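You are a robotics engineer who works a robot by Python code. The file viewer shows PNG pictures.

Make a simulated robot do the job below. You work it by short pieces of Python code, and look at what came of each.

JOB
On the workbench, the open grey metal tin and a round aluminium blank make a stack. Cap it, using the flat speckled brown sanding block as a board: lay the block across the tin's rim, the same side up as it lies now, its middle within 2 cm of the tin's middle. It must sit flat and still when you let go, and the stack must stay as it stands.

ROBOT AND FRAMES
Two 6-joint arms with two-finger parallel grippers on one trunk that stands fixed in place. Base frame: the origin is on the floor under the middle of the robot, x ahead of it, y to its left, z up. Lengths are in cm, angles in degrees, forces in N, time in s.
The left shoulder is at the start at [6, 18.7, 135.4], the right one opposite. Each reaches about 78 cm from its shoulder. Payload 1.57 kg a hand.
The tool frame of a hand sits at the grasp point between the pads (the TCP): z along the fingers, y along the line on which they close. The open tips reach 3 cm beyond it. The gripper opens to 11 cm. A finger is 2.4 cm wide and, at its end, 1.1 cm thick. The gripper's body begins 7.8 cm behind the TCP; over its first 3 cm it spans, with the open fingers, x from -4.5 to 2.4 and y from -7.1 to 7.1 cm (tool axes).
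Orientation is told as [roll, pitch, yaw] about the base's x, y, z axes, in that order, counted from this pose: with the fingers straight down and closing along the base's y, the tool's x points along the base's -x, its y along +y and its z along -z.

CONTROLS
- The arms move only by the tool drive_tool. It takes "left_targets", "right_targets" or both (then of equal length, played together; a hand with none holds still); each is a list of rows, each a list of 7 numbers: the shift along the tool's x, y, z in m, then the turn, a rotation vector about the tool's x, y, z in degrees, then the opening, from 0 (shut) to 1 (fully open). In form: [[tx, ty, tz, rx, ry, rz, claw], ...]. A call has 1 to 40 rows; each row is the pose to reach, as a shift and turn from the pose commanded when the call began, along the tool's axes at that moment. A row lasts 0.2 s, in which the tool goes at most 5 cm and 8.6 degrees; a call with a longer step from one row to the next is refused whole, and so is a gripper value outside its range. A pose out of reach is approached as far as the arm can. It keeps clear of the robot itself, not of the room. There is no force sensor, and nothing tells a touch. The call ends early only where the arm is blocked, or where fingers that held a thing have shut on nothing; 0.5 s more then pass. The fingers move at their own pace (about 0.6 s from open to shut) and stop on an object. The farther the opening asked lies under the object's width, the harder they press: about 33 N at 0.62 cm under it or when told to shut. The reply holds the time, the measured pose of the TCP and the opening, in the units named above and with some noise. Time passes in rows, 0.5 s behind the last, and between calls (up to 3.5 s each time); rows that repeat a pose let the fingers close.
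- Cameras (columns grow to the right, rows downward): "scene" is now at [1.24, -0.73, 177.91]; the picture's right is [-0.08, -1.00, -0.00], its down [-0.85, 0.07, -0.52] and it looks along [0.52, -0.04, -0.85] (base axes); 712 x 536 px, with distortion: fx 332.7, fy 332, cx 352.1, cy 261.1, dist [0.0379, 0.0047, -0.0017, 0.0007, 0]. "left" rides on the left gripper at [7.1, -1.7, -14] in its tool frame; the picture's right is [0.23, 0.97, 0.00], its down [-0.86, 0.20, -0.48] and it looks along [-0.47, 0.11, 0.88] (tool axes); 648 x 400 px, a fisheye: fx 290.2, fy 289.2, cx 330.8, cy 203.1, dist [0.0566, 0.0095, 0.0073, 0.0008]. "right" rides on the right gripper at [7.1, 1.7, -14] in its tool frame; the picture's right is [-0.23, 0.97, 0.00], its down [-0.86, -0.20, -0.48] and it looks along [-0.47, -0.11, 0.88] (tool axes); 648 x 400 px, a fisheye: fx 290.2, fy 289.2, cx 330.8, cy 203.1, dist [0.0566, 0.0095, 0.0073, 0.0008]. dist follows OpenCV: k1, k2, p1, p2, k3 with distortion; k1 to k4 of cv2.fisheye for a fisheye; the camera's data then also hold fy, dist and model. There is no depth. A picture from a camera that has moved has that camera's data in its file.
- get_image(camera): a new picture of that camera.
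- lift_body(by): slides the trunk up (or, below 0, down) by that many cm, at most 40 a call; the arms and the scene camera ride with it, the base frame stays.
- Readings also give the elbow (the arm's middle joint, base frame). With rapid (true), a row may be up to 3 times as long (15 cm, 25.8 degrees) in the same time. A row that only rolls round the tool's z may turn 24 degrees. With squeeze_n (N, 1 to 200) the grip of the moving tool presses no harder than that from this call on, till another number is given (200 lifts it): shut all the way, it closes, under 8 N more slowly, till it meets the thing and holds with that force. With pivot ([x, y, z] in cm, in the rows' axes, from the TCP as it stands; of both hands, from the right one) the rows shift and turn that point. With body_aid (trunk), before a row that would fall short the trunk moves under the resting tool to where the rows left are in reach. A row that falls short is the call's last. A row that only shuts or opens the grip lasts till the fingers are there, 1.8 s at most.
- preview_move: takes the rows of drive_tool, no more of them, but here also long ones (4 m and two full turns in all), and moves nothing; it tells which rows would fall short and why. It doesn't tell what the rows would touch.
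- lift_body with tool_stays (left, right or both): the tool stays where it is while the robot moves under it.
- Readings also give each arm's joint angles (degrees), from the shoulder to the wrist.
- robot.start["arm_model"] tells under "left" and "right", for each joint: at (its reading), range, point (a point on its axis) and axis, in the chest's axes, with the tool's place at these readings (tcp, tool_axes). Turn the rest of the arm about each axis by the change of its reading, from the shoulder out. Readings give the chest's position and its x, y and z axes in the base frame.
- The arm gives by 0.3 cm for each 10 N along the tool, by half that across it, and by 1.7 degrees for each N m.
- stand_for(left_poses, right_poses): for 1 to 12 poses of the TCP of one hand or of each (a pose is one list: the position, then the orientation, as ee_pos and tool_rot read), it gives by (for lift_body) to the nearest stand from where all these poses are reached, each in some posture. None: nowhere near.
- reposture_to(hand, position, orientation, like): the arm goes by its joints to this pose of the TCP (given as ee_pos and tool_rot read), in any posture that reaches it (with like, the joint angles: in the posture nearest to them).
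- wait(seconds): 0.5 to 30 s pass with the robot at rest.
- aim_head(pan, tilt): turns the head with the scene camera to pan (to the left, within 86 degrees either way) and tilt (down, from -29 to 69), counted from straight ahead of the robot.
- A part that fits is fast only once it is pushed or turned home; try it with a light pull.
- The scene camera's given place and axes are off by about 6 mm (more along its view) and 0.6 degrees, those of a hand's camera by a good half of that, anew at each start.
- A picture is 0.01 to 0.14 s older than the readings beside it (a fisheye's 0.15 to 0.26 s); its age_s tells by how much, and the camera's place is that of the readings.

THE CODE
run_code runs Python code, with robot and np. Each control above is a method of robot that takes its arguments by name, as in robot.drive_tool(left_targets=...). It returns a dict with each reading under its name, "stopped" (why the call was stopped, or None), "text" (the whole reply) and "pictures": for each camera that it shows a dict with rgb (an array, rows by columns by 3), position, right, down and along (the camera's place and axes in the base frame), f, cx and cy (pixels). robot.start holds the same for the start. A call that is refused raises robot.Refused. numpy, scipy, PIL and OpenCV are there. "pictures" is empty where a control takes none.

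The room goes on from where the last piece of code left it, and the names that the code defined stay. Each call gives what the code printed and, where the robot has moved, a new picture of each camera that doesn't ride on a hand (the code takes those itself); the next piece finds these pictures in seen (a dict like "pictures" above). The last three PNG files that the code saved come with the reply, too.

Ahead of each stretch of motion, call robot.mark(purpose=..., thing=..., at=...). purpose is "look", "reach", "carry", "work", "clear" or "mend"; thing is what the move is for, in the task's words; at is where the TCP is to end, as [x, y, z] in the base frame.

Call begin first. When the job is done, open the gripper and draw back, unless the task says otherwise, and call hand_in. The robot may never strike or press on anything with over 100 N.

Request:
begin()

```text
The code runs in /workdir/runs/start0.
time_s: 0.0
left_ee_pos: [36.45, 17.93, 127.1]
left_tool_rot: [0.0, 0.0, 0.0]
left_finger_gap: 10.97
left_joint angles: [-1.4, 9.2, 0.0, 115.5, 0.0, 55.3, 1.3]
left_elbow: [13.84, 18.56, 163.03]
right_ee_pos: [31.22, -43.35, 124.3]
right_tool_rot: [0.0, 0.0, 0.0]
right_finger_gap: 11.01
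right_joint angles: [44.3, 20.2, 0.0, 106.5, 0.0, 53.4, -44.3]
right_elbow: [15.12, -27.81, 161.21]
trunk travel left (down, up): [-88.2, 10.8]
chest position: [0.17, -0.11, 135.46]
chest axes: [[1.0, 0.0, -0.0007], [0.0, 1.0, 0.0007], [0.0007, -0.0007, 1.0]]
head pan, tilt: [-4.9, 58.4]
at 0 s; pictures: scene
```

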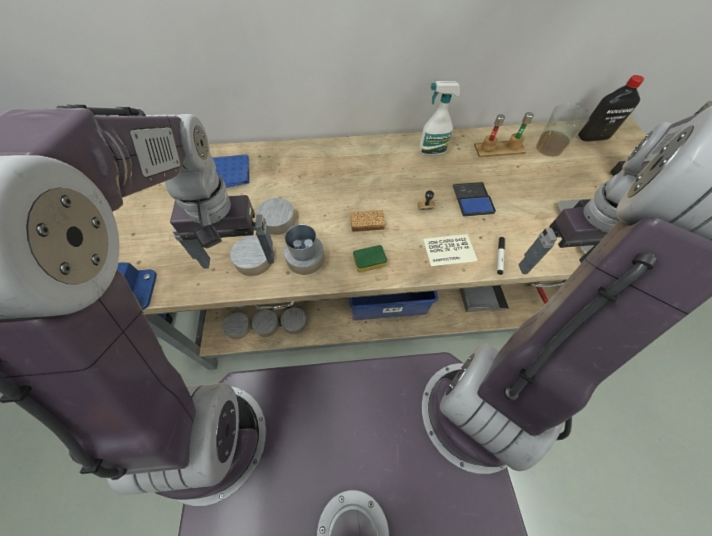

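```python
from PIL import Image
import cv2, json
print(robot.start.keys())
pics={}
for c in ['scene','left','right']:
    r=robot.get_image(camera=c)
    p=r['pictures'][c]; pics[c]=p
    print(c,{k:v for k,v in p.items() if k!='rgb'})
s=pics['scene']['rgb']
Image.fromarray(s[170:310,210:430]).resize((1320,840),Image.BICUBIC).save('s.png')
Image.fromarray(pics['left']['rgb']).resize((1296,800),Image.BICUBIC).save('l.png')
Image.fromarray(pics['right']['rgb']).resize((1296,800),Image.BICUBIC).save('r.png')
print(robot.start['arm_model'])
```

```text
dict_keys(['stopped', 'text', 'time_s', 'left_ee_pos', 'left_tool_rot', 'left_finger_gap', 'left_joint angles', 'left_elbow', 'right_ee_pos', 'right_tool_rot', 'right_finger_gap', 'right_joint angles', 'right_elbow', 'trunk travel left (down, up)', 'chest position', 'chest axes', 'head pan, tilt', 'pictures', 'arm_model'])
scene {'position': array([  1.24,  -0.73, 177.91]), 'right': array([-8.460e-02, -9.964e-01, -6.000e-04]), 'down': array([-0.8493,  0.0724, -0.5228]), 'along': array([ 0.521 , -0.0437, -0.8524]), 'f': 332.7, 'cx': 352.1, 'cy': 261.1, 'fy': 332.0, 'dist': array([ 0.0379,  0.0047, -0.0017,  0.0007,  0.    ]), 'model': 'radial', 'age_s': 0.031}
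left {'position': array([ 29.37,  16.05, 141.1 ]), 'right': array([-2.281e-01,  9.736e-01, -3.000e-04]), 'down': array([0.8551, 0.2005, 0.4782]), 'along': array([ 0.4656,  0.1088, -0.8782]), 'f': 290.2, 'cx': 330.8, 'cy': 203.1, 'fy': 289.2, 'dist': array([0.0566, 0.0095, 0.0073, 0.0008]), 'model': 'fisheye', 'age_s': 0.199}
right {'position': array([ 24.19, -41.79, 138.39]), 'right': array([0.2278, 0.9737, 0.    ]), 'down': array([ 0.855 , -0.2   ,  0.4785]), 'along': array([ 0.4659, -0.109 , -0.8781]), 'f': 290.2, 'cx': 330.8, 'cy': 203.1, 'fy': 289.2, 'dist': array([0.0566, 0.0095, 0.0073, 0.0008]), 'model': 'fisheye', 'age_s': 0.195}
{'left': {'at': [-1.35, 9.15, 0.0, 115.54, 0.02, 55.29, 1.33], 'range': [[-129.0, 129.0], [-18.0, 155.0], [0.0, 0.0], [2.0, 147.0], [-164.0, 164.0], [-55.0, 115.0], [-172.0, 172.0]], 'point': [[5.91, 18.82, -9.98], [5.91, 18.83, 0.02], [7.26, 18.8, 8.49], [13.73, 18.66, 27.7], [22.24, 18.46, 25.88], [36.29, 18.12, 16.16], [36.3, 18.12, 9.16]], 'axis': [[-0.0007, 0.0007, 1.0], [0.0236, 0.9997, -0.0007], [0.0, 0.0, 0.0], [0.0236, 0.9997, -0.0007], [-0.8223, 0.0198, 0.5686], [0.0234, 0.9997, -0.001], [-0.0009, 0.001, 1.0]], 'slides': [False, False, False, False, False, False, False], 'tcp': [36.31, 18.1, -8.14], 'tool_axes': [[-1.0, 0.0002, -0.0009], [0.0002, 1.0, -0.001], [0.0009, -0.001, -1.0]]}, 'right': {'at': [44.32, 20.16, 0.0, 106.46, 0.0, 53.37, -44.32], 'range': [[-129.0, 129.0], [-18.0, 155.0], [0.0, 0.0], [2.0, 147.0], [-164.0, 164.0], [-55.0, 115.0], [-172.0, 172.0]], 'point': [[5.91, -18.65, -9.95], [5.91, -18.64, 0.05], [8.01, -20.7, 8.1], [15.18, -27.7, 25.73], [21.22, -33.6, 23.62], [31.04, -43.19, 13.44], [31.05, -43.19, 6.44]], 'axis': [[0.0007, -0.0007, -1.0], [0.6986, 0.7155, 0.0], [0.0, 0.0, 0.0], [0.6986, 0.7155, 0.0],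 [0.5747, -0.5611, -0.5957], [0.6986, 0.7155, -0.0001], [0.0008, -0.0008, -1.0]], 'slides': [False, False, False, False, False, False, False], 'tcp': [31.06, -43.21, -10.86], 'tool_axes': [[-1.0, -0.0001, -0.0008], [-0.0001, 1.0, -0.0008], [0.0008, -0.0008, -1.0]]}}
at 0 s; pictures: s.png, l.png, r.png
```

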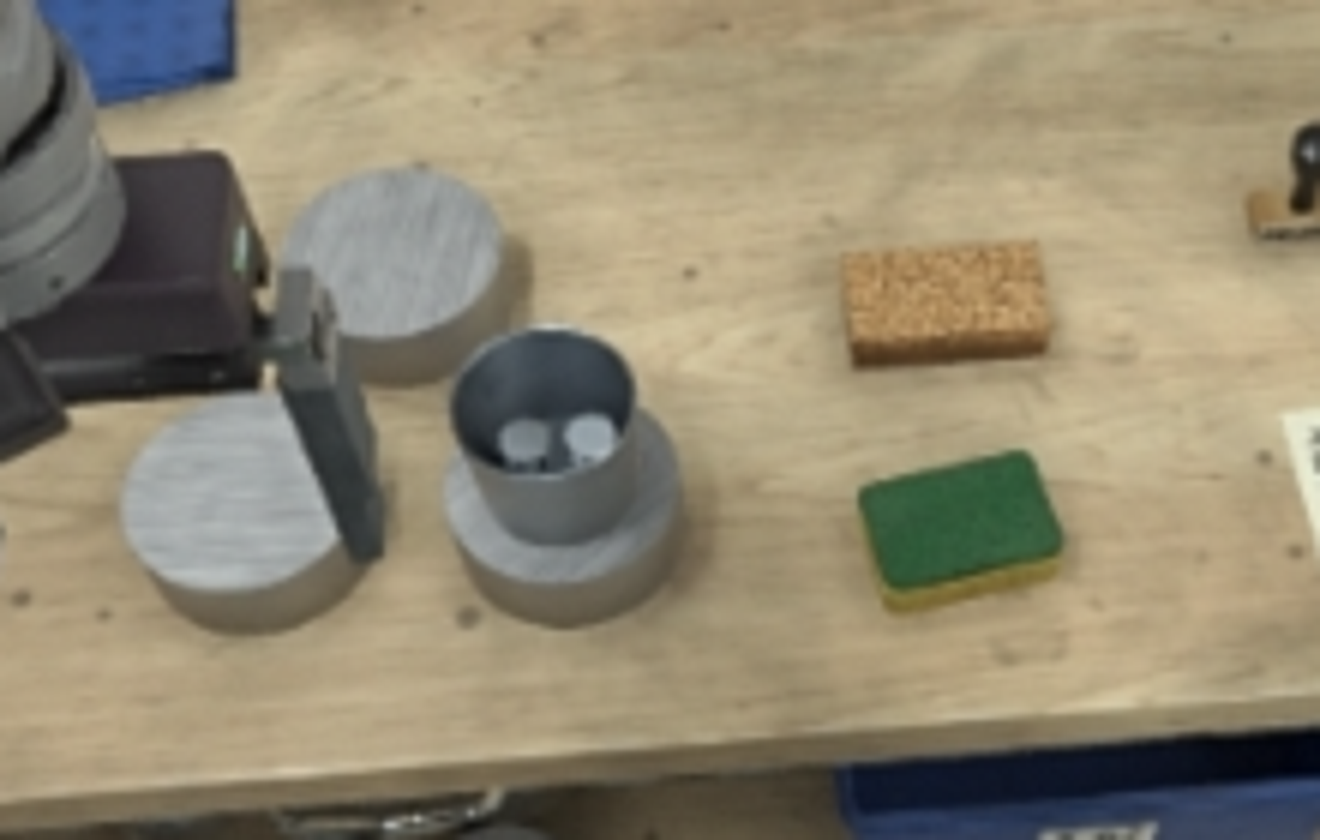

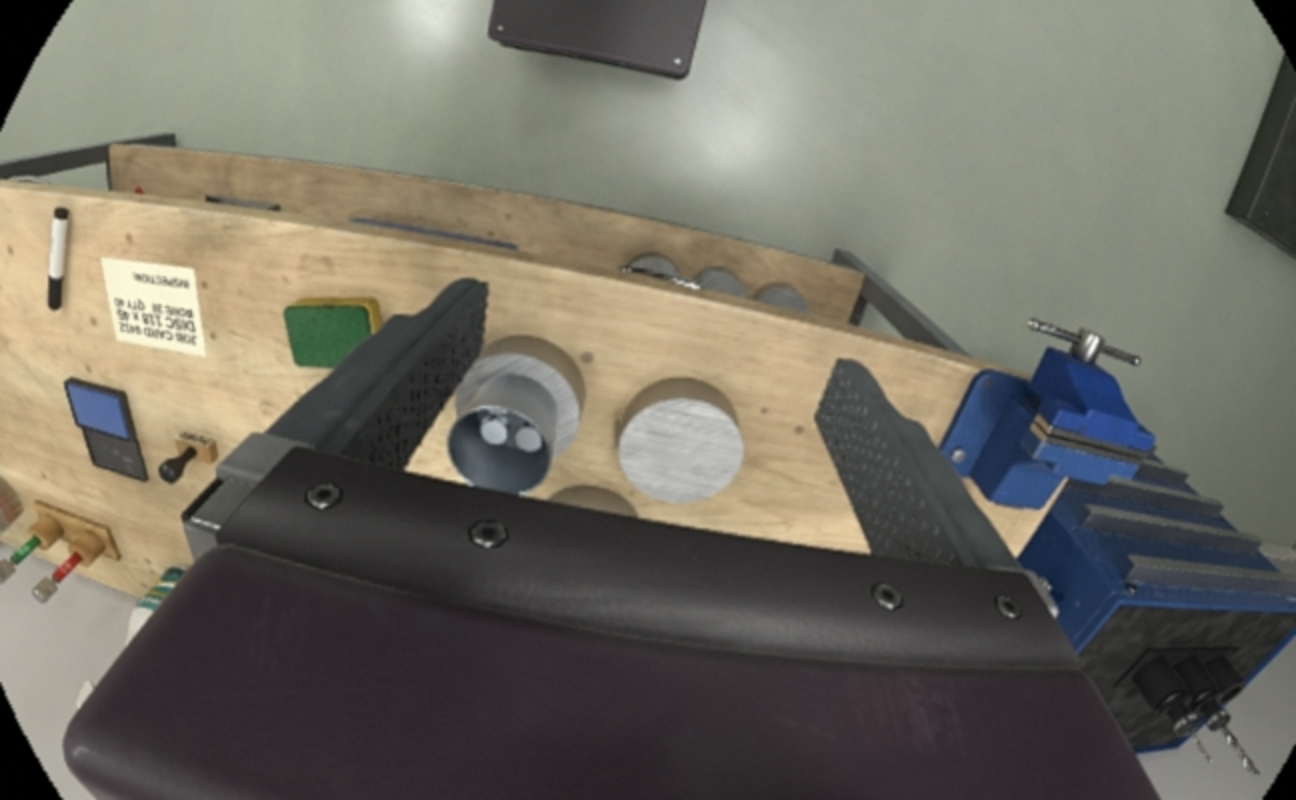

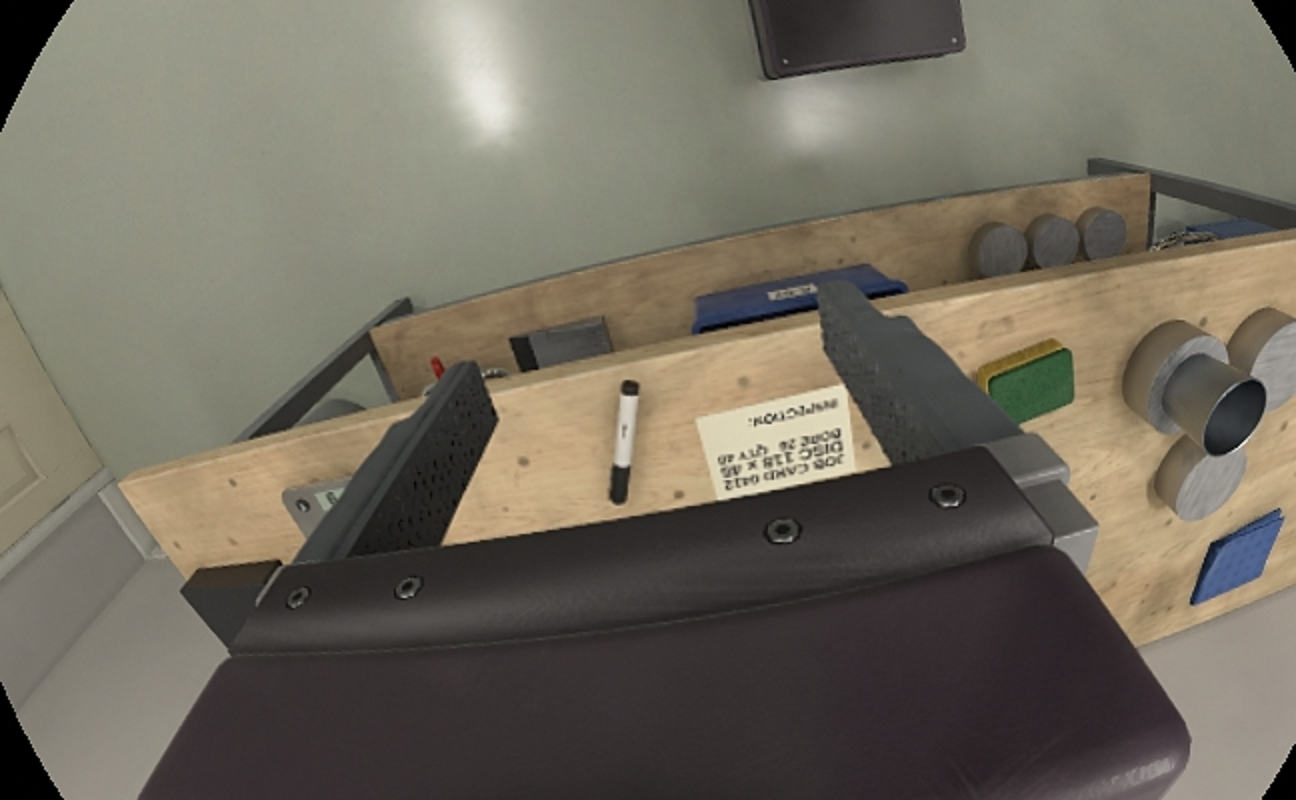

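```python
def avg(c,n=6):
    L=[robot.get_image(camera=c)['pictures'][c] for i in range(n)]
    p=dict(L[0]); p['rgb']=np.mean([l['rgb'].astype(float) for l in L],0).round().astype(np.uint8)
    for k in ['position','right','down','along']:
        p[k]=np.mean([l[k] for l in L],0)
    return p
def Kof(p): return np.array([[p['f'],0,p['cx']],[0,p['fy'],p['cy']],[0,0,1.]])
def Rof(p): return np.array([p['right'],p['down'],p['along']])
def ray(p,uv):
    uv=np.array(uv,float).reshape(-1,1,2)
    if p['model']=='fisheye': n=cv2.fisheye.undistortPoints(uv,Kof(p),np.array(p['dist'],float))
    else: n=cv2.undistortPoints(uv,Kof(p),np.array(p['dist'],float))
    n=n.reshape(-1,2); d=np.c_[n,np.ones(len(n))]@Rof(p)
    return d/np.linalg.norm(d,axis=1,keepdims=True)
def proj(p,X):
    X=(np.array(X,float).reshape(-1,3)-p['position'])@Rof(p).T
    if p['model']=='fisheye': u,_=cv2.fisheye.projectPoints(X.reshape(-1,1,3),np.zeros(3),np.zeros(3),Kof(p),np.array(p['dist'],float))
    else: u,_=cv2.projectPoints(X.reshape(-1,1,3),np.zeros(3),np.zeros(3),Kof(p),np.array(p['dist'],float))
    return u.reshape(-1,2)
def onz(p,uv,z):
    d=ray(p,uv); return p['position']+d*((z-p['position'][2])/d[:,2])[:,None]
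def tri(obs):
    A=np.zeros((3,3));b=np.zeros(3)
    for p,uv in obs:
        d=ray(p,uv)[0];M=np.eye(3)-np.outer(d,d);A+=M;b+=M@p['position']
    X=np.linalg.solve(A,b)
    return X.round(2),[ (proj(p,X)[0]-uv).round(1) for p,uv in obs]
from PIL import ImageDraw
def crop(p,x0,y0,x1,y1,k,name,curves=(),grid=10):
    im=Image.fromarray(p['rgb'][y0:y1,x0:x1]).resize(((x1-x0)*k,(y1-y0)*k),Image.BICUBIC)
    d=ImageDraw.Draw(im)
    for x in range((x0//grid+1)*grid,x1,grid):
        X=(x-x0+.5)*k; d.line([X,0,X,8],fill='red'); d.text((X-8,10),str(x),fill='red')
    for y in range((y0//grid+1)*grid,y1,grid):
        Y=(y-y0+.5)*k; d.line([0,Y,8,Y],fill='red'); d.text((10,Y-5),str(y),fill='red')
    for c in curves:
        u=(proj(p,c)-[x0,y0]+.5)*k
        d.line([tuple(a) for a in u],fill=(255,0,0),width=1)
    im.save(name); return im
P0={c:avg(c) for c in ['scene','left','right']}
crop(P0['scene'],270,195,400,285,10,'s.png')
crop(P0['left'],130,135,310,260,7,'l.png')
crop(P0['right'],480,145,648,270,8,'r.png')
S,L,R=P0['scene'],P0['left'],P0['right']
print('card front-left',tri([(S,(430.5,266)),(L,(97.5,133.5)),(R,(423,192))]))
print('card front-right',tri([(S,(478,260.5)),(L,(50.5,128.5)),(R,(348,208.5))]))
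print('tin rim',tri([(S,(300,236.3)),(L,(249.5,224)),(R,(617,208))]))
```

```text
card front-left (array([ 51.41, -29.72,  89.86]), [array([ 2. , -0.6]), array([1.6, 0.5]), array([ 1.5, -1.2])])
card front-right (array([ 51.92, -44.54,  89.98]), [array([ 1.9, -0.3]), array([ 1.3, -0.4]), array([1.7, 0.3])])
tin rim (array([ 57.57,   8.96, 101.41]), [array([ 1.2, -0.4]), array([1.3, 1.3]), array([ 0.3, -1.4])])
at 0 s; pictures: s.png, l.png, r.png
```

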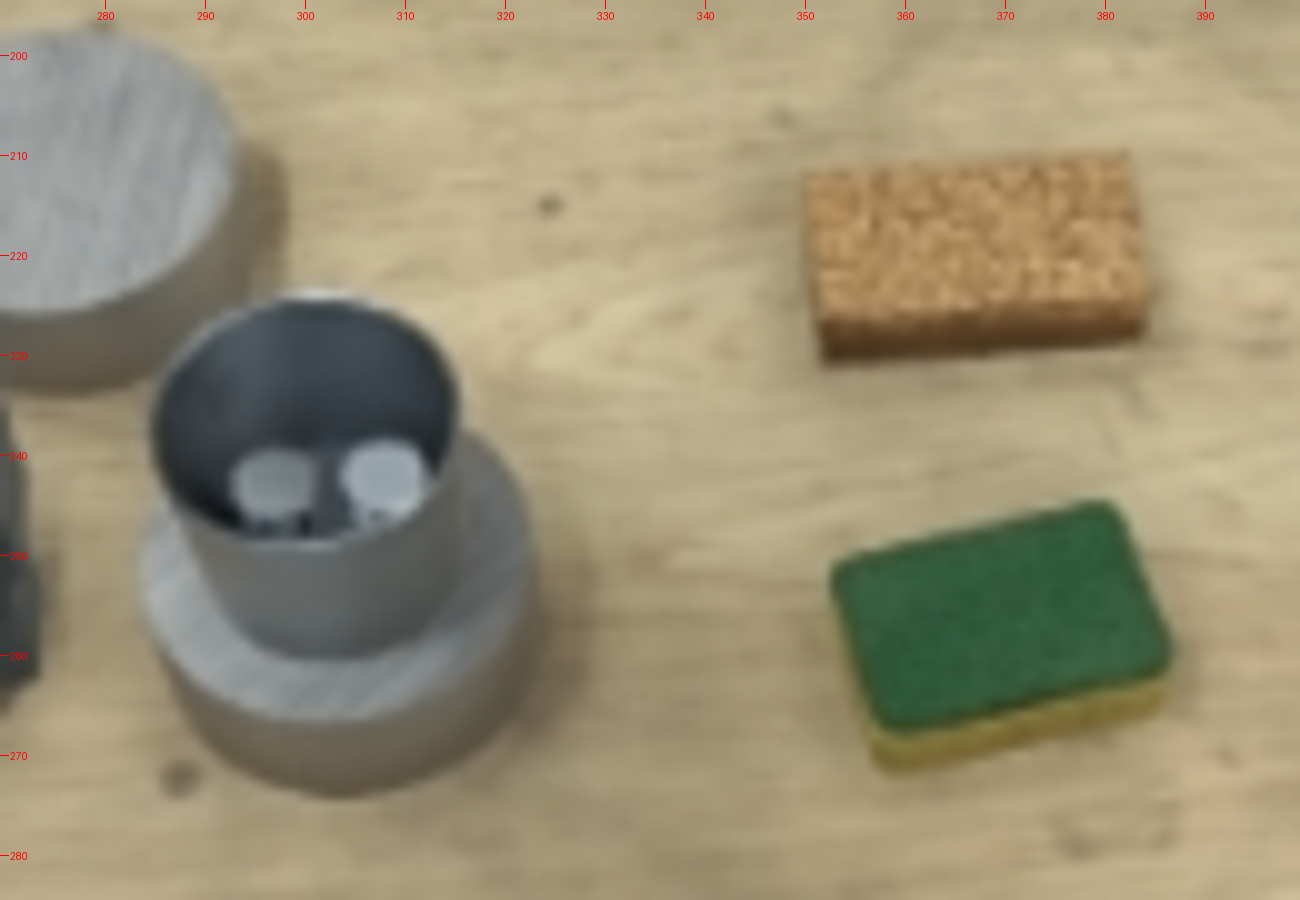

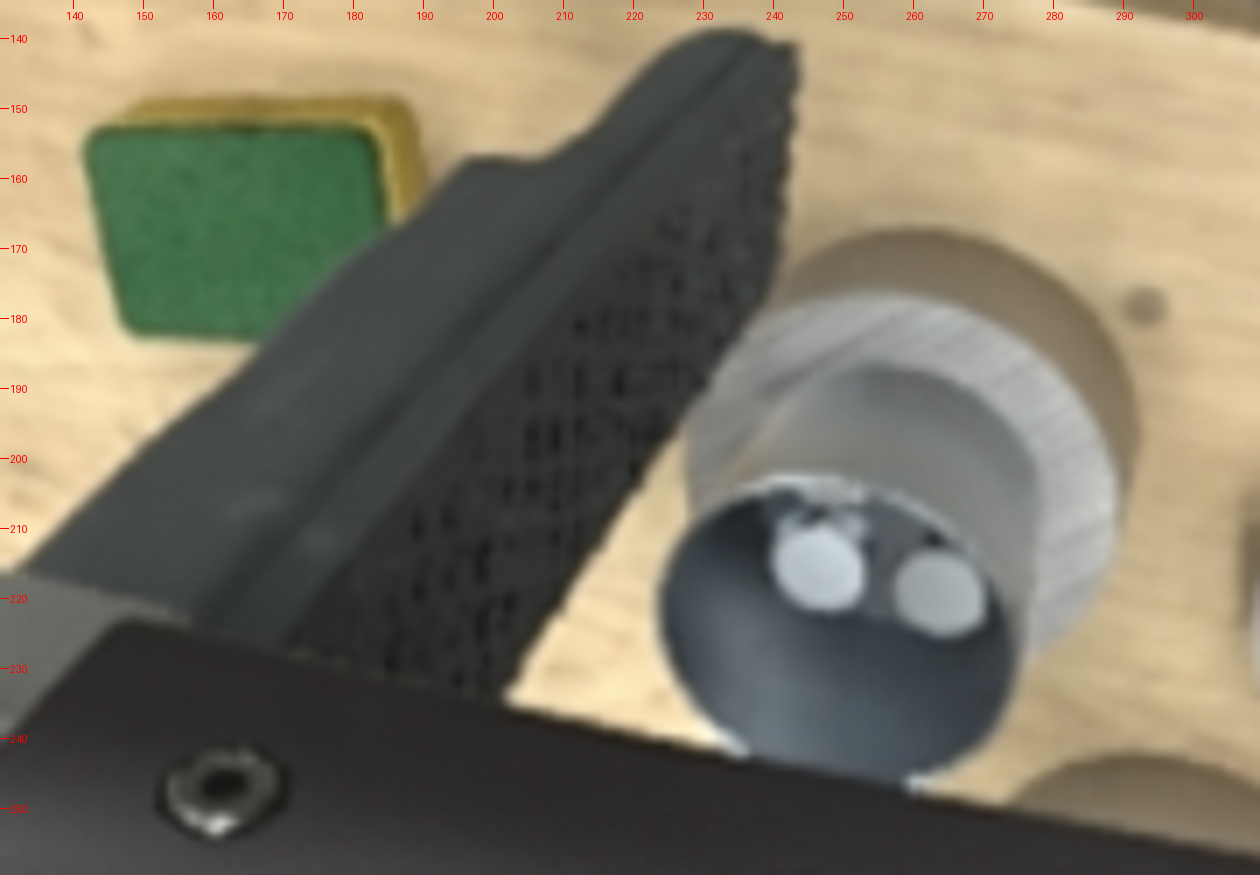

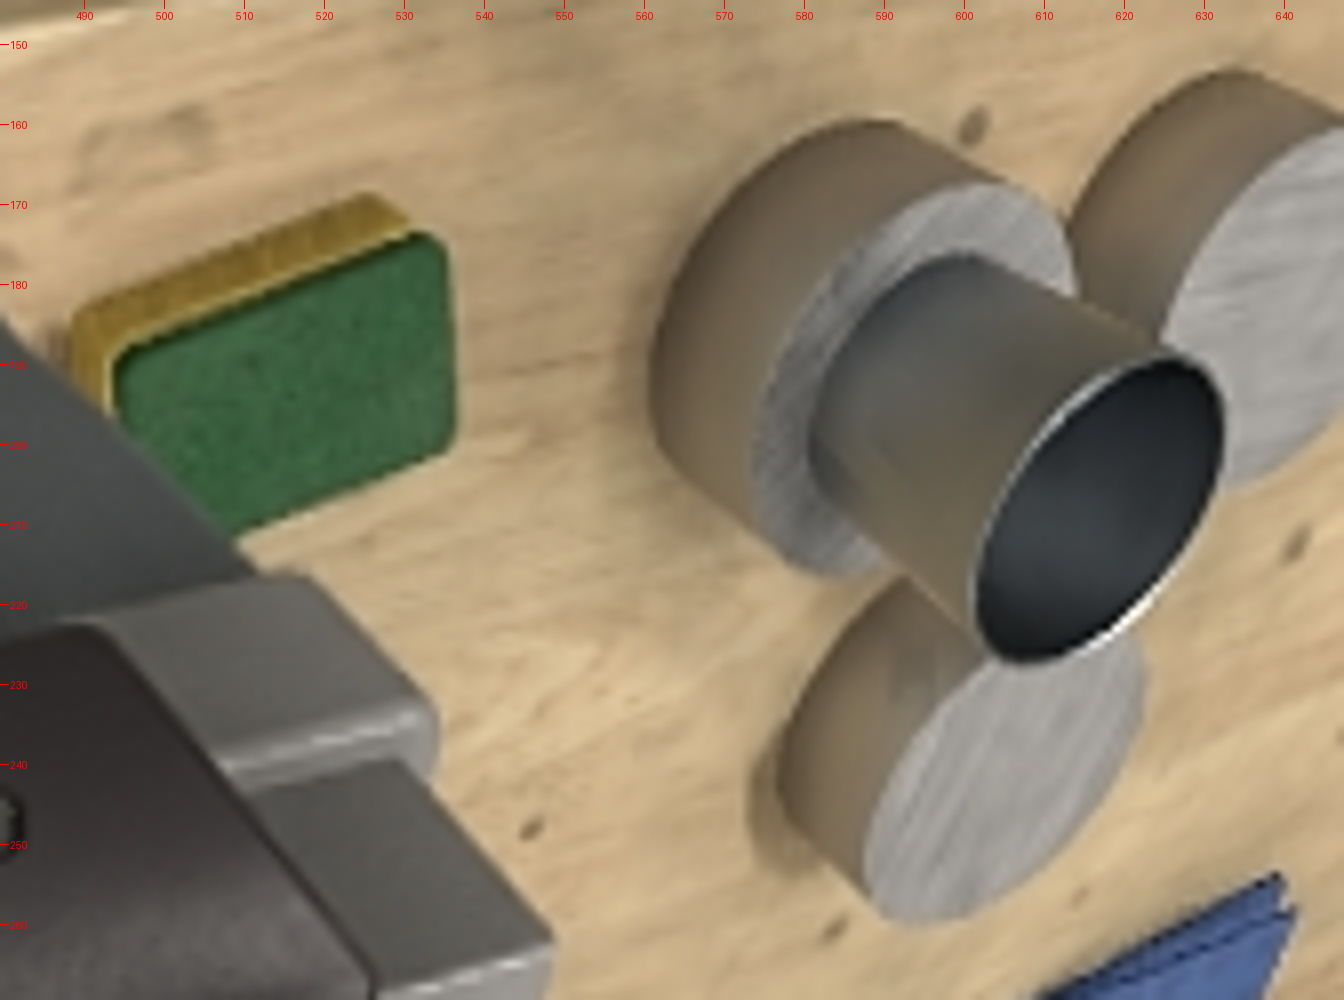

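```python
print('knot1',tri([(S,(287.3,272.2)),(L,(293,178.2)),(R,(601,160.2))]))
print('knot2',tri([(S,(324.4,215)),(R,(545.8,248))]))
def ortho(p,z,x0=40,x1=90,y0=-65,y1=45,k=12):
    xs=x1-(np.arange(int((x1-x0)*k))+.5)/k; ys=y1-(np.arange(int((y1-y0)*k))+.5)/k
    X,Y=np.meshgrid(xs,ys,indexing='ij')
    u=proj(p,np.c_[X.ravel(),Y.ravel(),np.full(X.size,z)]).reshape(*X.shape,2).astype(np.float32)
    return cv2.remap(p['rgb'],u[...,0],u[...,1],cv2.INTER_CUBIC)
for n,p in [('s',S),('l',L),('r',R)]:
    Image.fromarray(ortho(p,89)).save(n+'.png')
for z in [91,91.5,92]:
    print(z,onz(S,[(349.7,211.7),(382.3,209.6),(384.6,223.8),(351.2,226.2)],z).round(2))
print(onz(S,[(351.7,231),(384,228.5)],89))
```

```text
knot1 (array([52.83, 14.33, 89.99]), [array([ 1.2, -0.5]), array([1.5, 0.5]), array([ 0.3, -0.7])])
knot2 (array([75.29,  2.54, 88.96]), [array([ 0.1, -0.9]), array([-0.1, -1.2])])
91 [[ 73.91  -6.03  91.  ]
 [ 73.87 -17.08  91.  ]
 [ 67.81 -17.04  91.  ]
 [ 67.76  -6.03  91.  ]]
91.5 [[ 73.49  -6.    91.5 ]
 [ 73.45 -16.99  91.5 ]
 [ 67.42 -16.95  91.5 ]
 [ 67.38  -6.    91.5 ]]
92 [[ 73.07  -5.97  92.  ]
 [ 73.04 -16.89  92.  ]
 [ 67.04 -16.86  92.  ]
 [ 67.    -5.97  92.  ]]
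[[ 67.2890593   -6.14784372  89.        ]
 [ 67.397506   -16.95505212  89.        ]]
at 0 s; pictures: s.png, l.png, r.png
```

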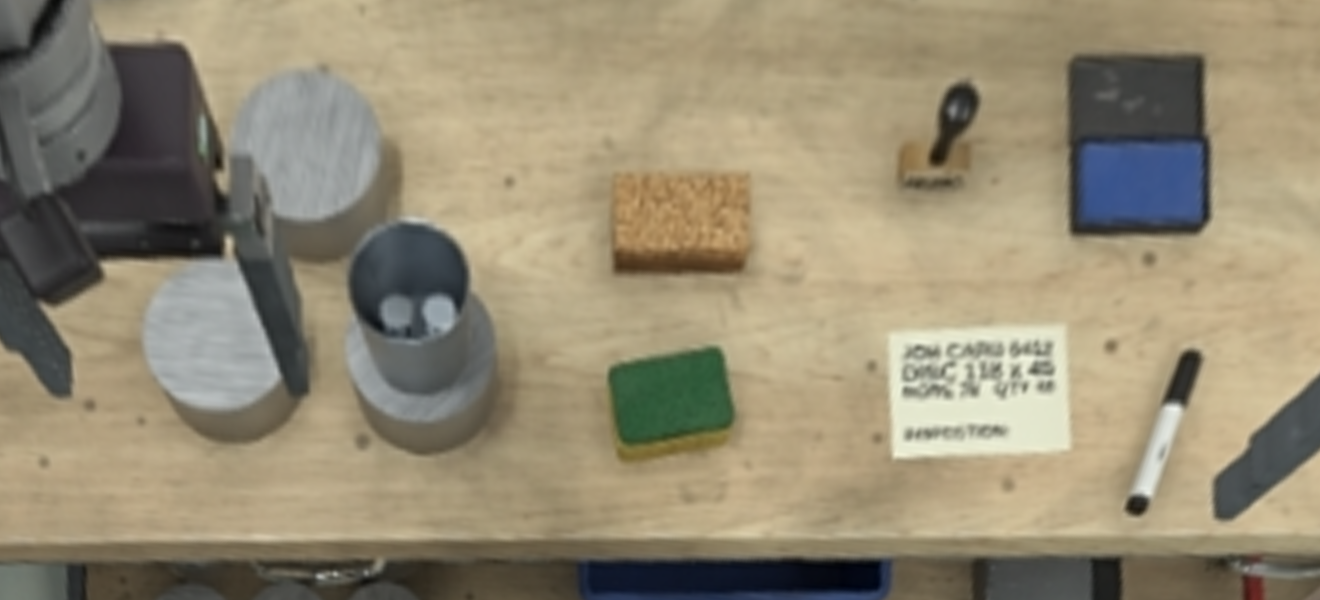

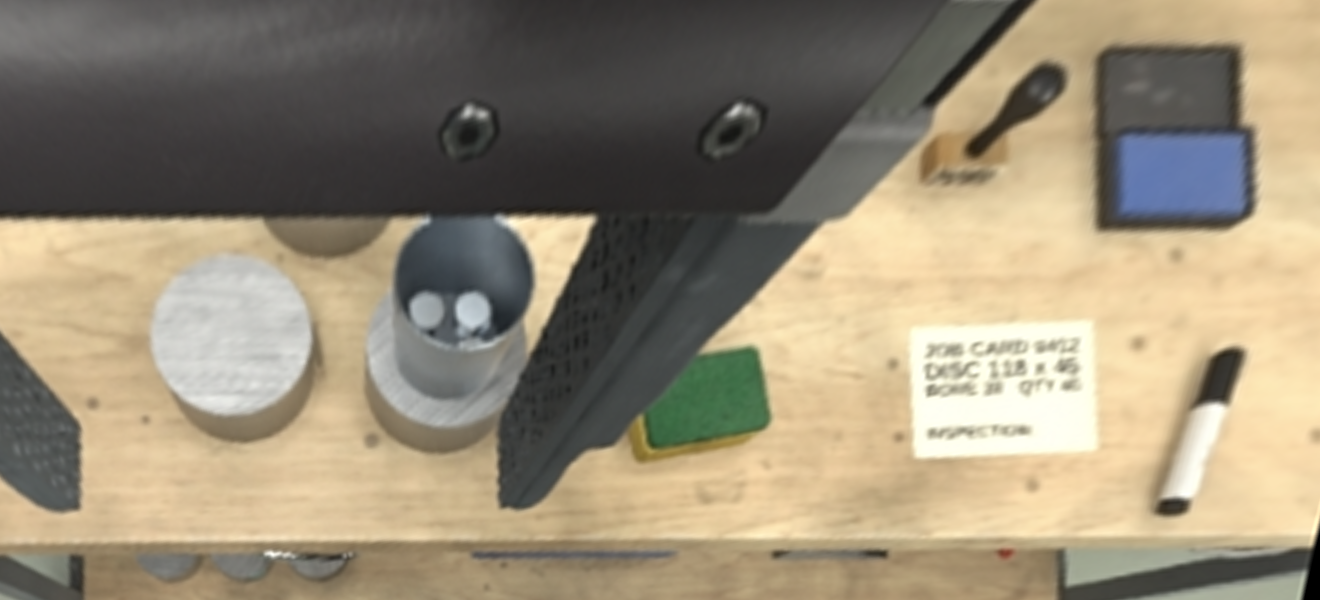

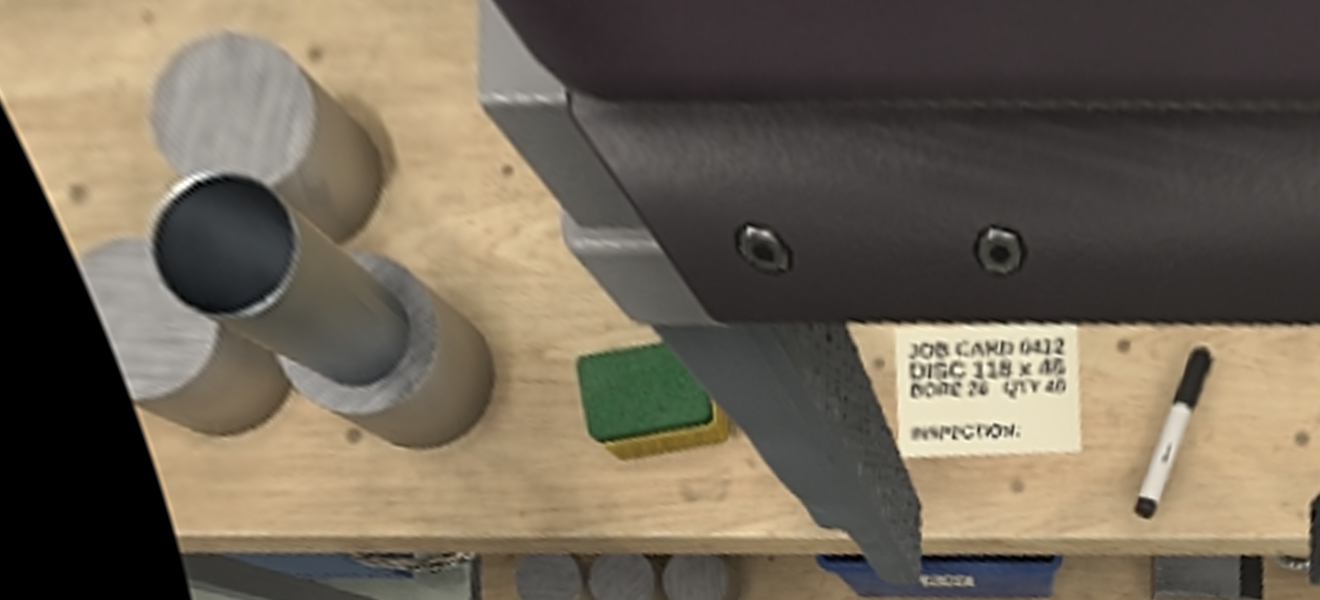

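```python
from scipy.optimize import least_squares
from scipy.spatial.transform import Rotation as Rot
def o2px(p,c,r,z=89,k=12): return proj(p,[90-(r+.5)/k,45-(c+.5)/k,z])[0]
marks=[ {'s':(362,441),'l':(371.5,439.5),'r':(353,436)},
 {'s':(509,181.5),'r':(507,170)},
 {'s':(1110.5,346),'l':(1137,343),'r':(1123,346)},
 {'s':(1149,259),'l':(1175.5,254.5)},
 {'s':(1008,485),'l':(1032,485),'r':(1017,485.5)},
 {'s':(871,366),'l':(893,364)},
 {'s':(877,438),'l':(899,437)},
 {'s':(89.5,404.5),'l':(93,402)},
 {'s':(1070.5,449.5),'l':(1097.5,449.5),'r':(1081,451)},
 {'s':(893,458),'l':(915,457.5)},
 {'s':(323,67),'r':(315,52)},
 {'s':(700,492),'l':(718,492),'r':(702,490)},
]
cams={'s':S,'l':L,'r':R}
obs=[(i,c,o2px(cams[c],*uv)) for i,m in enumerate(marks) for c,uv in m.items()]
def adj(p,d):
    q=dict(p); Q=Rot.from_rotvec(np.radians(d[3:6])).as_matrix()
    q['position']=p['position']+d[:3]
    for k in ['right','down','along']: q[k]=Q@p[k]
    return q
sig={'s':np.array([.4,.4,.5,.35,.35,.35]),'l':np.array([.22]*3+[.22]*3),'r':np.array([.22]*3+[.22]*3)}
def res(x):
    cs={c:adj(cams[c],x[6*j:6*j+6]) for j,c in enumerate('slr')}
    z=x[18]; XY=x[19:].reshape(-1,2)
    r=[x[6*j:6*j+6]/sig[c] for j,c in enumerate('slr')]
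    for i,c,uv in obs: r.append((proj(cs[c],[*XY[i],z])[0]-uv)/.35)
    return np.concatenate(r)
x0=np.r_[np.zeros(18),89.5,np.concatenate([[90-m['s'][1]/12,45-m['s'][0]/12] for m in marks])]
f=least_squares(res,x0); print(f.cost,f.x[:18].reshape(3,6).round(2),f.x[18]); 
print('sd z',np.sqrt(np.linalg.inv(f.jac.T@f.jac)[18,18]))
CS={c:adj(cams[c],f.x[6*j:6*j+6]) for j,c in enumerate('slr')}; ZT=f.x[18]
print('tin',tri([(CS['s'],(300,236.2)),(CS['l'],(249.4,224.8)),(CS['r'],(616.8,208.2))]))
print(onz(CS['s'],[(351.7,231),(384,228.5)],ZT))
for h in [2.3,2.5,2.8]:
    B=onz(CS['s'],[(349.7,211.7),(382.3,209.6),(384.6,223.8),(351.2,226.2)],ZT+h);print(h,B.round(2),B.mean(0))
def circ(c,r): 
    t=np.linspace(0,2*np.pi,73); return np.c_[c[0]+r*np.cos(t),c[1]+r*np.sin(t),np.full(73,c[2])]
T=tri([(CS['s'],(300,236.2)),(CS['l'],(249.4,224.8)),(CS['r'],(616.8,208.2))])[0]
cv=[circ(T,4.3),circ([T[0],T[1],ZT+4.5],4.3),circ([T[0],T[1],ZT],5.9)]
crop(CS['s'],270,195,400,285,8,'s.png',cv)
crop(CS['l'],200,155,310,260,7,'l.png',cv)
crop(CS['r'],540,145,648,250,8,'r.png',cv)
```

```text
6.604169594003859 [[-0.31 -0.38  0.84 -0.15  0.01 -0.27]
 [ 0.01 -0.06 -0.13 -0.06  0.01 -0.15]
 [ 0.08  0.18 -0.03 -0.18  0.01  0.16]] 90.28402316772348
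sd z 0.38304311991782497
tin (array([ 57.5 ,   8.56, 101.58]), [array([-0.1,  0.5]), array([-0.4,  1. ]), array([-0.1, -0.2])])
[[ 66.60508577  -7.04497635  90.28402317]
 [ 66.68433713 -17.80373779  90.28402317]]
2.3 [[ 72.93  -6.93  92.58]
 [ 72.87 -17.89  92.58]
 [ 66.85 -17.83  92.58]
 [ 66.84  -6.9   92.58]] [ 69.87414616 -12.3891742   92.58402317]
2.5 [[ 72.77  -6.92  92.78]
 [ 72.7  -17.85  92.78]
 [ 66.7  -17.79  92.78]
 [ 66.69  -6.89  92.78]] [ 69.71411865 -12.36300098  92.78402317]
2.8 [[ 72.51  -6.9   93.08]
 [ 72.45 -17.8   93.08]
 [ 66.47 -17.73  93.08]
 [ 66.46  -6.87  93.08]] [ 69.47407739 -12.32374117  93.08402317]
at 0 s; pictures: s.png, l.png, r.png
```

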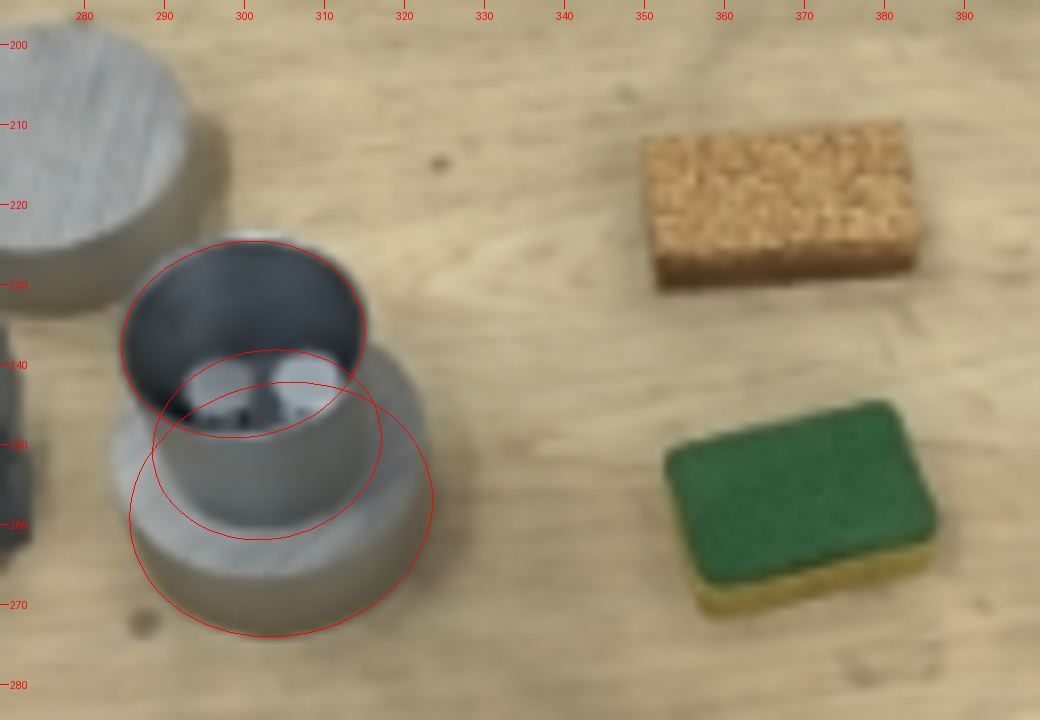

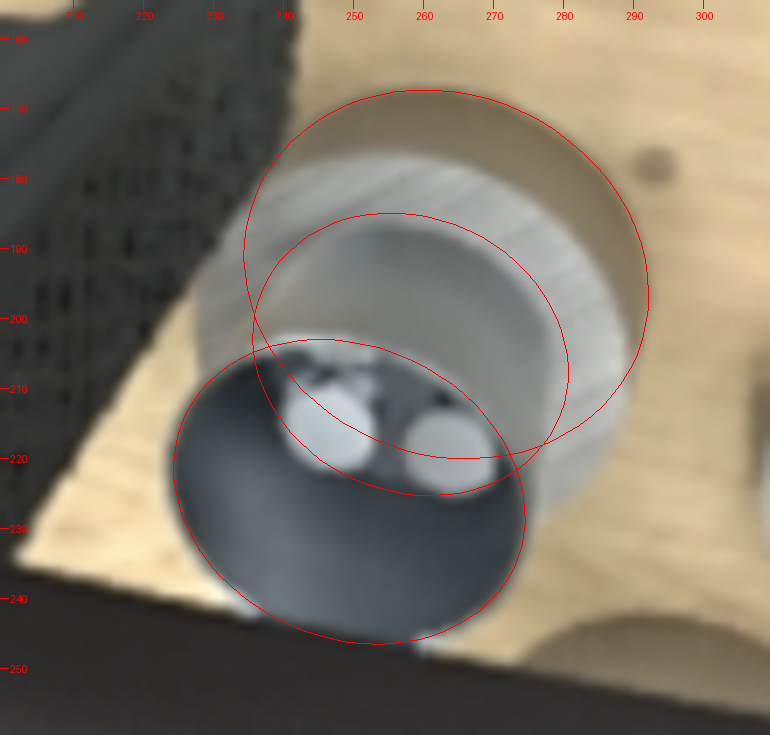

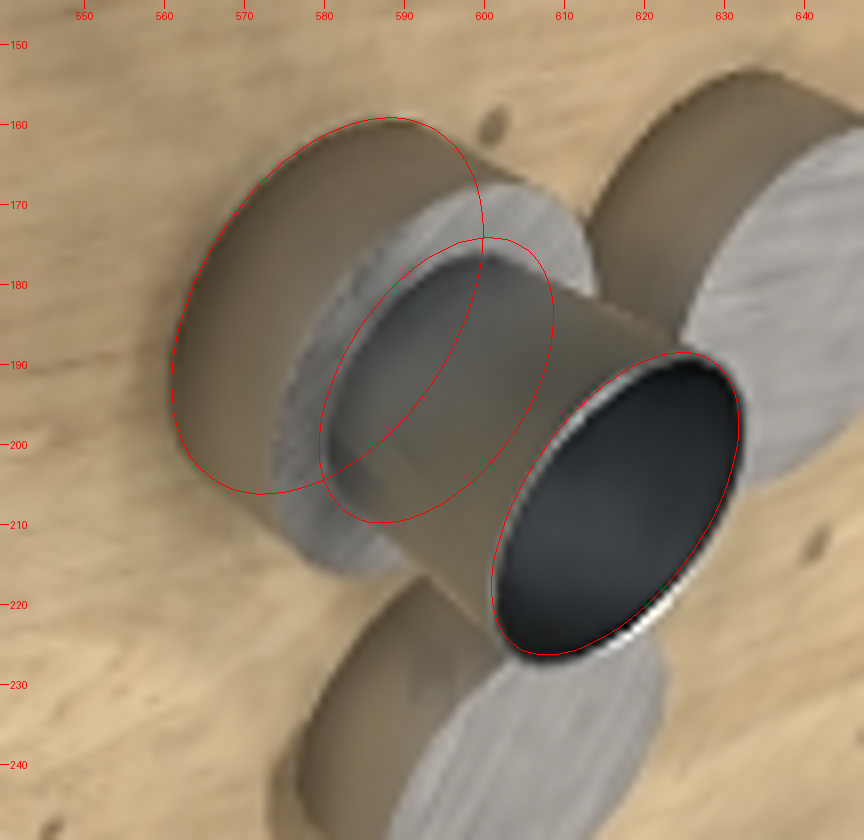

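```python
R0=np.diag([-1.,1,-1])
def Rtool(rpy): return Rot.from_euler('xyz',rpy,degrees=True).as_matrix()@R0
def rpy_of(M): return Rot.from_matrix(M@R0).as_euler('xyz',degrees=True)
C=np.array([69.7,-12.4,91.6])
for th,ph in [(0,90),(30,90),(45,60),(45,55),(45,50),(50,60),(50,57),(50,54),(55,62),(55,59),(55,56),(40,45)]:
    M=Rtool([0,-th,ph]); tcp=C-1.7*M[:,2]; w=tcp-24.3*M[:,2]
    try: r=robot.stand_for(right_poses=[[*map(float,tcp),0,-th,ph]]); t=r['text']
    except robot.Refused as e: t=str(e)
    print(th,ph,M[:,2].round(2),round(np.hypot(w[0]-6.08,w[1]+18.76),1),round(w[2],1),t[:200])
# finger outline in the pad plane
tcp0=np.array([31.25,-43.4,124.35])
ims=[]
for y in [5.5,-5.5]:
    k=60; xs=3-(np.arange(6*k)+.5)/k; zs=-6+(np.arange(10*k)+.5)/k
    X,Z=np.meshgrid(xs,zs,indexing='ij')
    Pw=R['position']+(np.c_[X.ravel(),np.full(X.size,y),Z.ravel()]-[7.1,1.7,-14])@R0.T
    u=proj(R,Pw).reshape(*X.shape,2).astype(np.float32)
    im=(255*(cv2.remap(R['rgb'],u[...,0],u[...,1],cv2.INTER_CUBIC)/255.)**.6).astype(np.uint8)
    im[::k]=[255,0,0]; im[:,::k]=[255,0,0]; im[3*k]=[0,255,0]; im[:,6*k]=[0,255,0]
    ims.append(im)
Image.fromarray(np.vstack(ims)).save('f.png')
print('sponge',onz(CS['s'],[(352.5,251),(381,244),(387,261),(357,268)],ZT+2.9).round(1))
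print('stamp',onz(CS['s'],[(418,210),(435,208)],ZT).round(1))
```

```text
0 90 [ 0.  0. -1.] 63.9 117.6 by: None
30 90 [ 0.    0.5  -0.87] 64.0 114.1 by: None
45 60 [ 0.35  0.61 -0.71] 55.3 110.0 by: None
45 55 [ 0.41  0.58 -0.71] 53.8 110.0 by: None
45 50 [ 0.45  0.54 -0.71] 52.4 110.0 by: None
50 60 [ 0.38  0.66 -0.64] 54.8 108.3 by: None
50 57 [ 0.42  0.64 -0.64] 53.8 108.3 by: None
50 54 [ 0.45  0.62 -0.64] 52.8 108.3 by: None
55 62 [ 0.38  0.72 -0.57] 55.0 106.5 by: None
55 59 [ 0.42  0.7  -0.57] 54.0 106.5 by: None
55 56 [ 0.46  0.68 -0.57] 52.9 106.5 by: None
40 45 [ 0.45  0.45 -0.77] 52.1 111.5 by: None
sponge [[ 56.8  -6.4  93.2]
 [ 58.6 -15.5  93.2]
 [ 52.3 -16.5  93.2]
 [ 50.7  -7.2  93.2]]
stamp [[ 73.5 -30.5  90.3]
 [ 73.8 -36.5  90.3]]
at 0 s; pictures: scene, f.png
```

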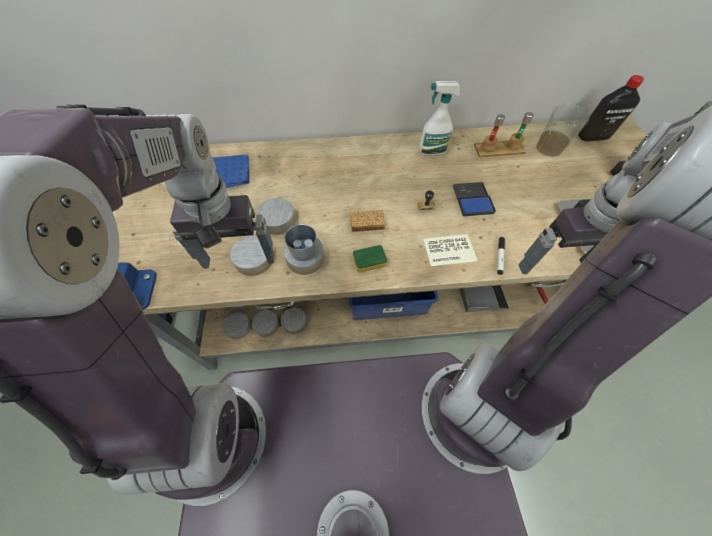

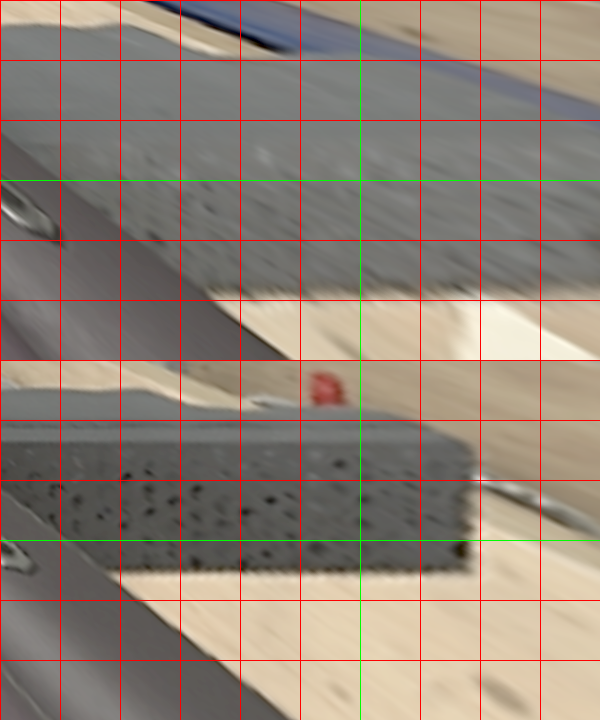

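```python
def sf(pos,rpy,hand='right'):
    try: r=robot.stand_for(**{hand+'_poses':[[*map(float,pos),*map(float,rpy)]]}); return r['text']
    except robot.Refused as e: return str(e)
for th,ph in [(30,5),(35,5),(40,5),(45,5),(55,5),(45,20),(45,30),(45,40),(45,45),(55,40),(55,45),(55,50),(55,53),(65,55)]:
    M=Rtool([0,-th,ph]); tcp=C-1.7*M[:,2]; w=tcp-24.3*M[:,2]
    print(th,ph,round(np.hypot(w[0]-6.08,w[1]+18.76),1),round(w[2],1),sf(tcp,[0,-th,ph]))
for x in [50,53,55,57,58,59]:
    print(x,sf([x,-18.7,93.5],[0,0,90]))
cmdP=np.array([31.25,-43.38,124.33]); cmdR=Rtool([0,0,0])
def row(P,M,g,P0=None,M0=None):
    P0=cmdP if P0 is None else P0; M0=cmdR if M0 is None else M0
    return [*map(float,M0.T@(np.array(P)-P0)/100),*map(float,Rot.from_matrix(M0.T@M).as_rotvec(degrees=True)),float(g)]
for th,ph in [(50,57),(50,54),(45,50),(45,40)]:
    M=Rtool([0,-th,ph]); tcp=C-1.7*M[:,2]
    print(th,ph,robot.preview_move(right_targets=[row(tcp+[0,0,26],M,1)])['text'])
```

```text
30 5 50.9 114.1 by: -20.0
35 5 49.0 112.9 by: -20.0
40 5 47.2 111.5 by: -20.0
45 5 45.6 110.0 by: -20.0
55 5 42.6 106.5 by: -20.0
45 20 46.3 110.0 by: -20.0
45 30 47.8 110.0 by: -20.0
45 40 49.8 110.0 by: -20.0
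45 45 51.1 110.0 by: -30.0
55 40 47.9 106.5 by: -30.0
55 45 49.3 106.5 by: -30.0
55 50 50.9 106.5 by: -30.0
55 53 51.9 106.5 by: None
65 55 51.7 102.6 by: None
50 by: -20.0
53 by: -20.0
55 by: -20.0
57 by: -20.0
58 by: None
59 by: None
50 57 every row is in reach
50 54 every row is in reach
45 50 every row is in reach
45 40 every row is in reach
at 0 s; pictures: scene
```

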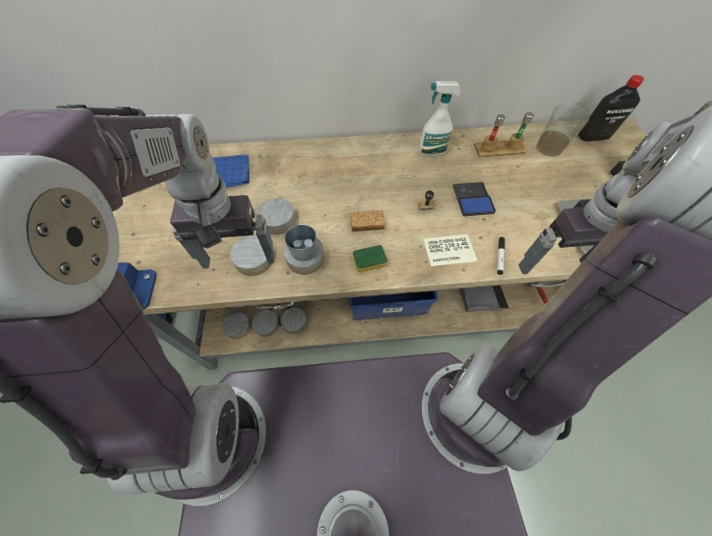

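```python
robot.mark(purpose='reach',thing='brown sanding block',at=[68.9,-13.5,93.5])
r=robot.lift_body(by=-26); print(r['text'])
P1={c:avg(c) for c in ['scene','left','right']}
for c in P1: print(c,P1[c]['position'],P1[c]['along'])
for n,p in [('s',P1['scene']),('l',P1['left']),('r',P1['right'])]:
    Image.fromarray(p['rgb']).resize((p['rgb'].shape[1]*2,p['rgb'].shape[0]*2),Image.BICUBIC).save(n+'.png')
crop(P1['scene'],245,125,420,240,8,'s.png')
```

```text
time_s: 3.8
left_ee_pos: [36.4, 17.96, 101.23]
left_tool_rot: [0.1, 0.0, 0.0]
left_finger_gap: 10.97
left_joint angles: [-1.4, 9.1, 0.0, 115.5, 0.0, 55.4, 1.4]
left_elbow: [14.02, 18.34, 137.22]
right_ee_pos: [31.26, -43.32, 98.61]
right_tool_rot: [0.0, 0.1, 0.0]
right_finger_gap: 11.01
right_joint angles: [44.3, 20.0, 0.0, 106.4, 0.0, 53.6, -44.3]
right_elbow: [15.35, -28.01, 134.95]
trunk travel left (down, up): [-62.2, 36.8]
chest position: [0.05, -0.06, 109.33]
chest axes: [[1.0, 0.0, -0.0006], [0.0, 1.0, 0.0006], [0.0006, -0.0006, 1.0]]
head pan, tilt: [-4.9, 58.4]
scene [  1.21  -0.7  151.91] [ 0.5211 -0.0437 -0.8524]
left [ 29.26  16.15 115.2 ] [ 0.4658  0.1088 -0.8782]
right [ 24.03 -41.7  112.49] [ 0.4662 -0.1084 -0.878 ]
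at 4 s; pictures: scene, l.png, r.png, s.png
```

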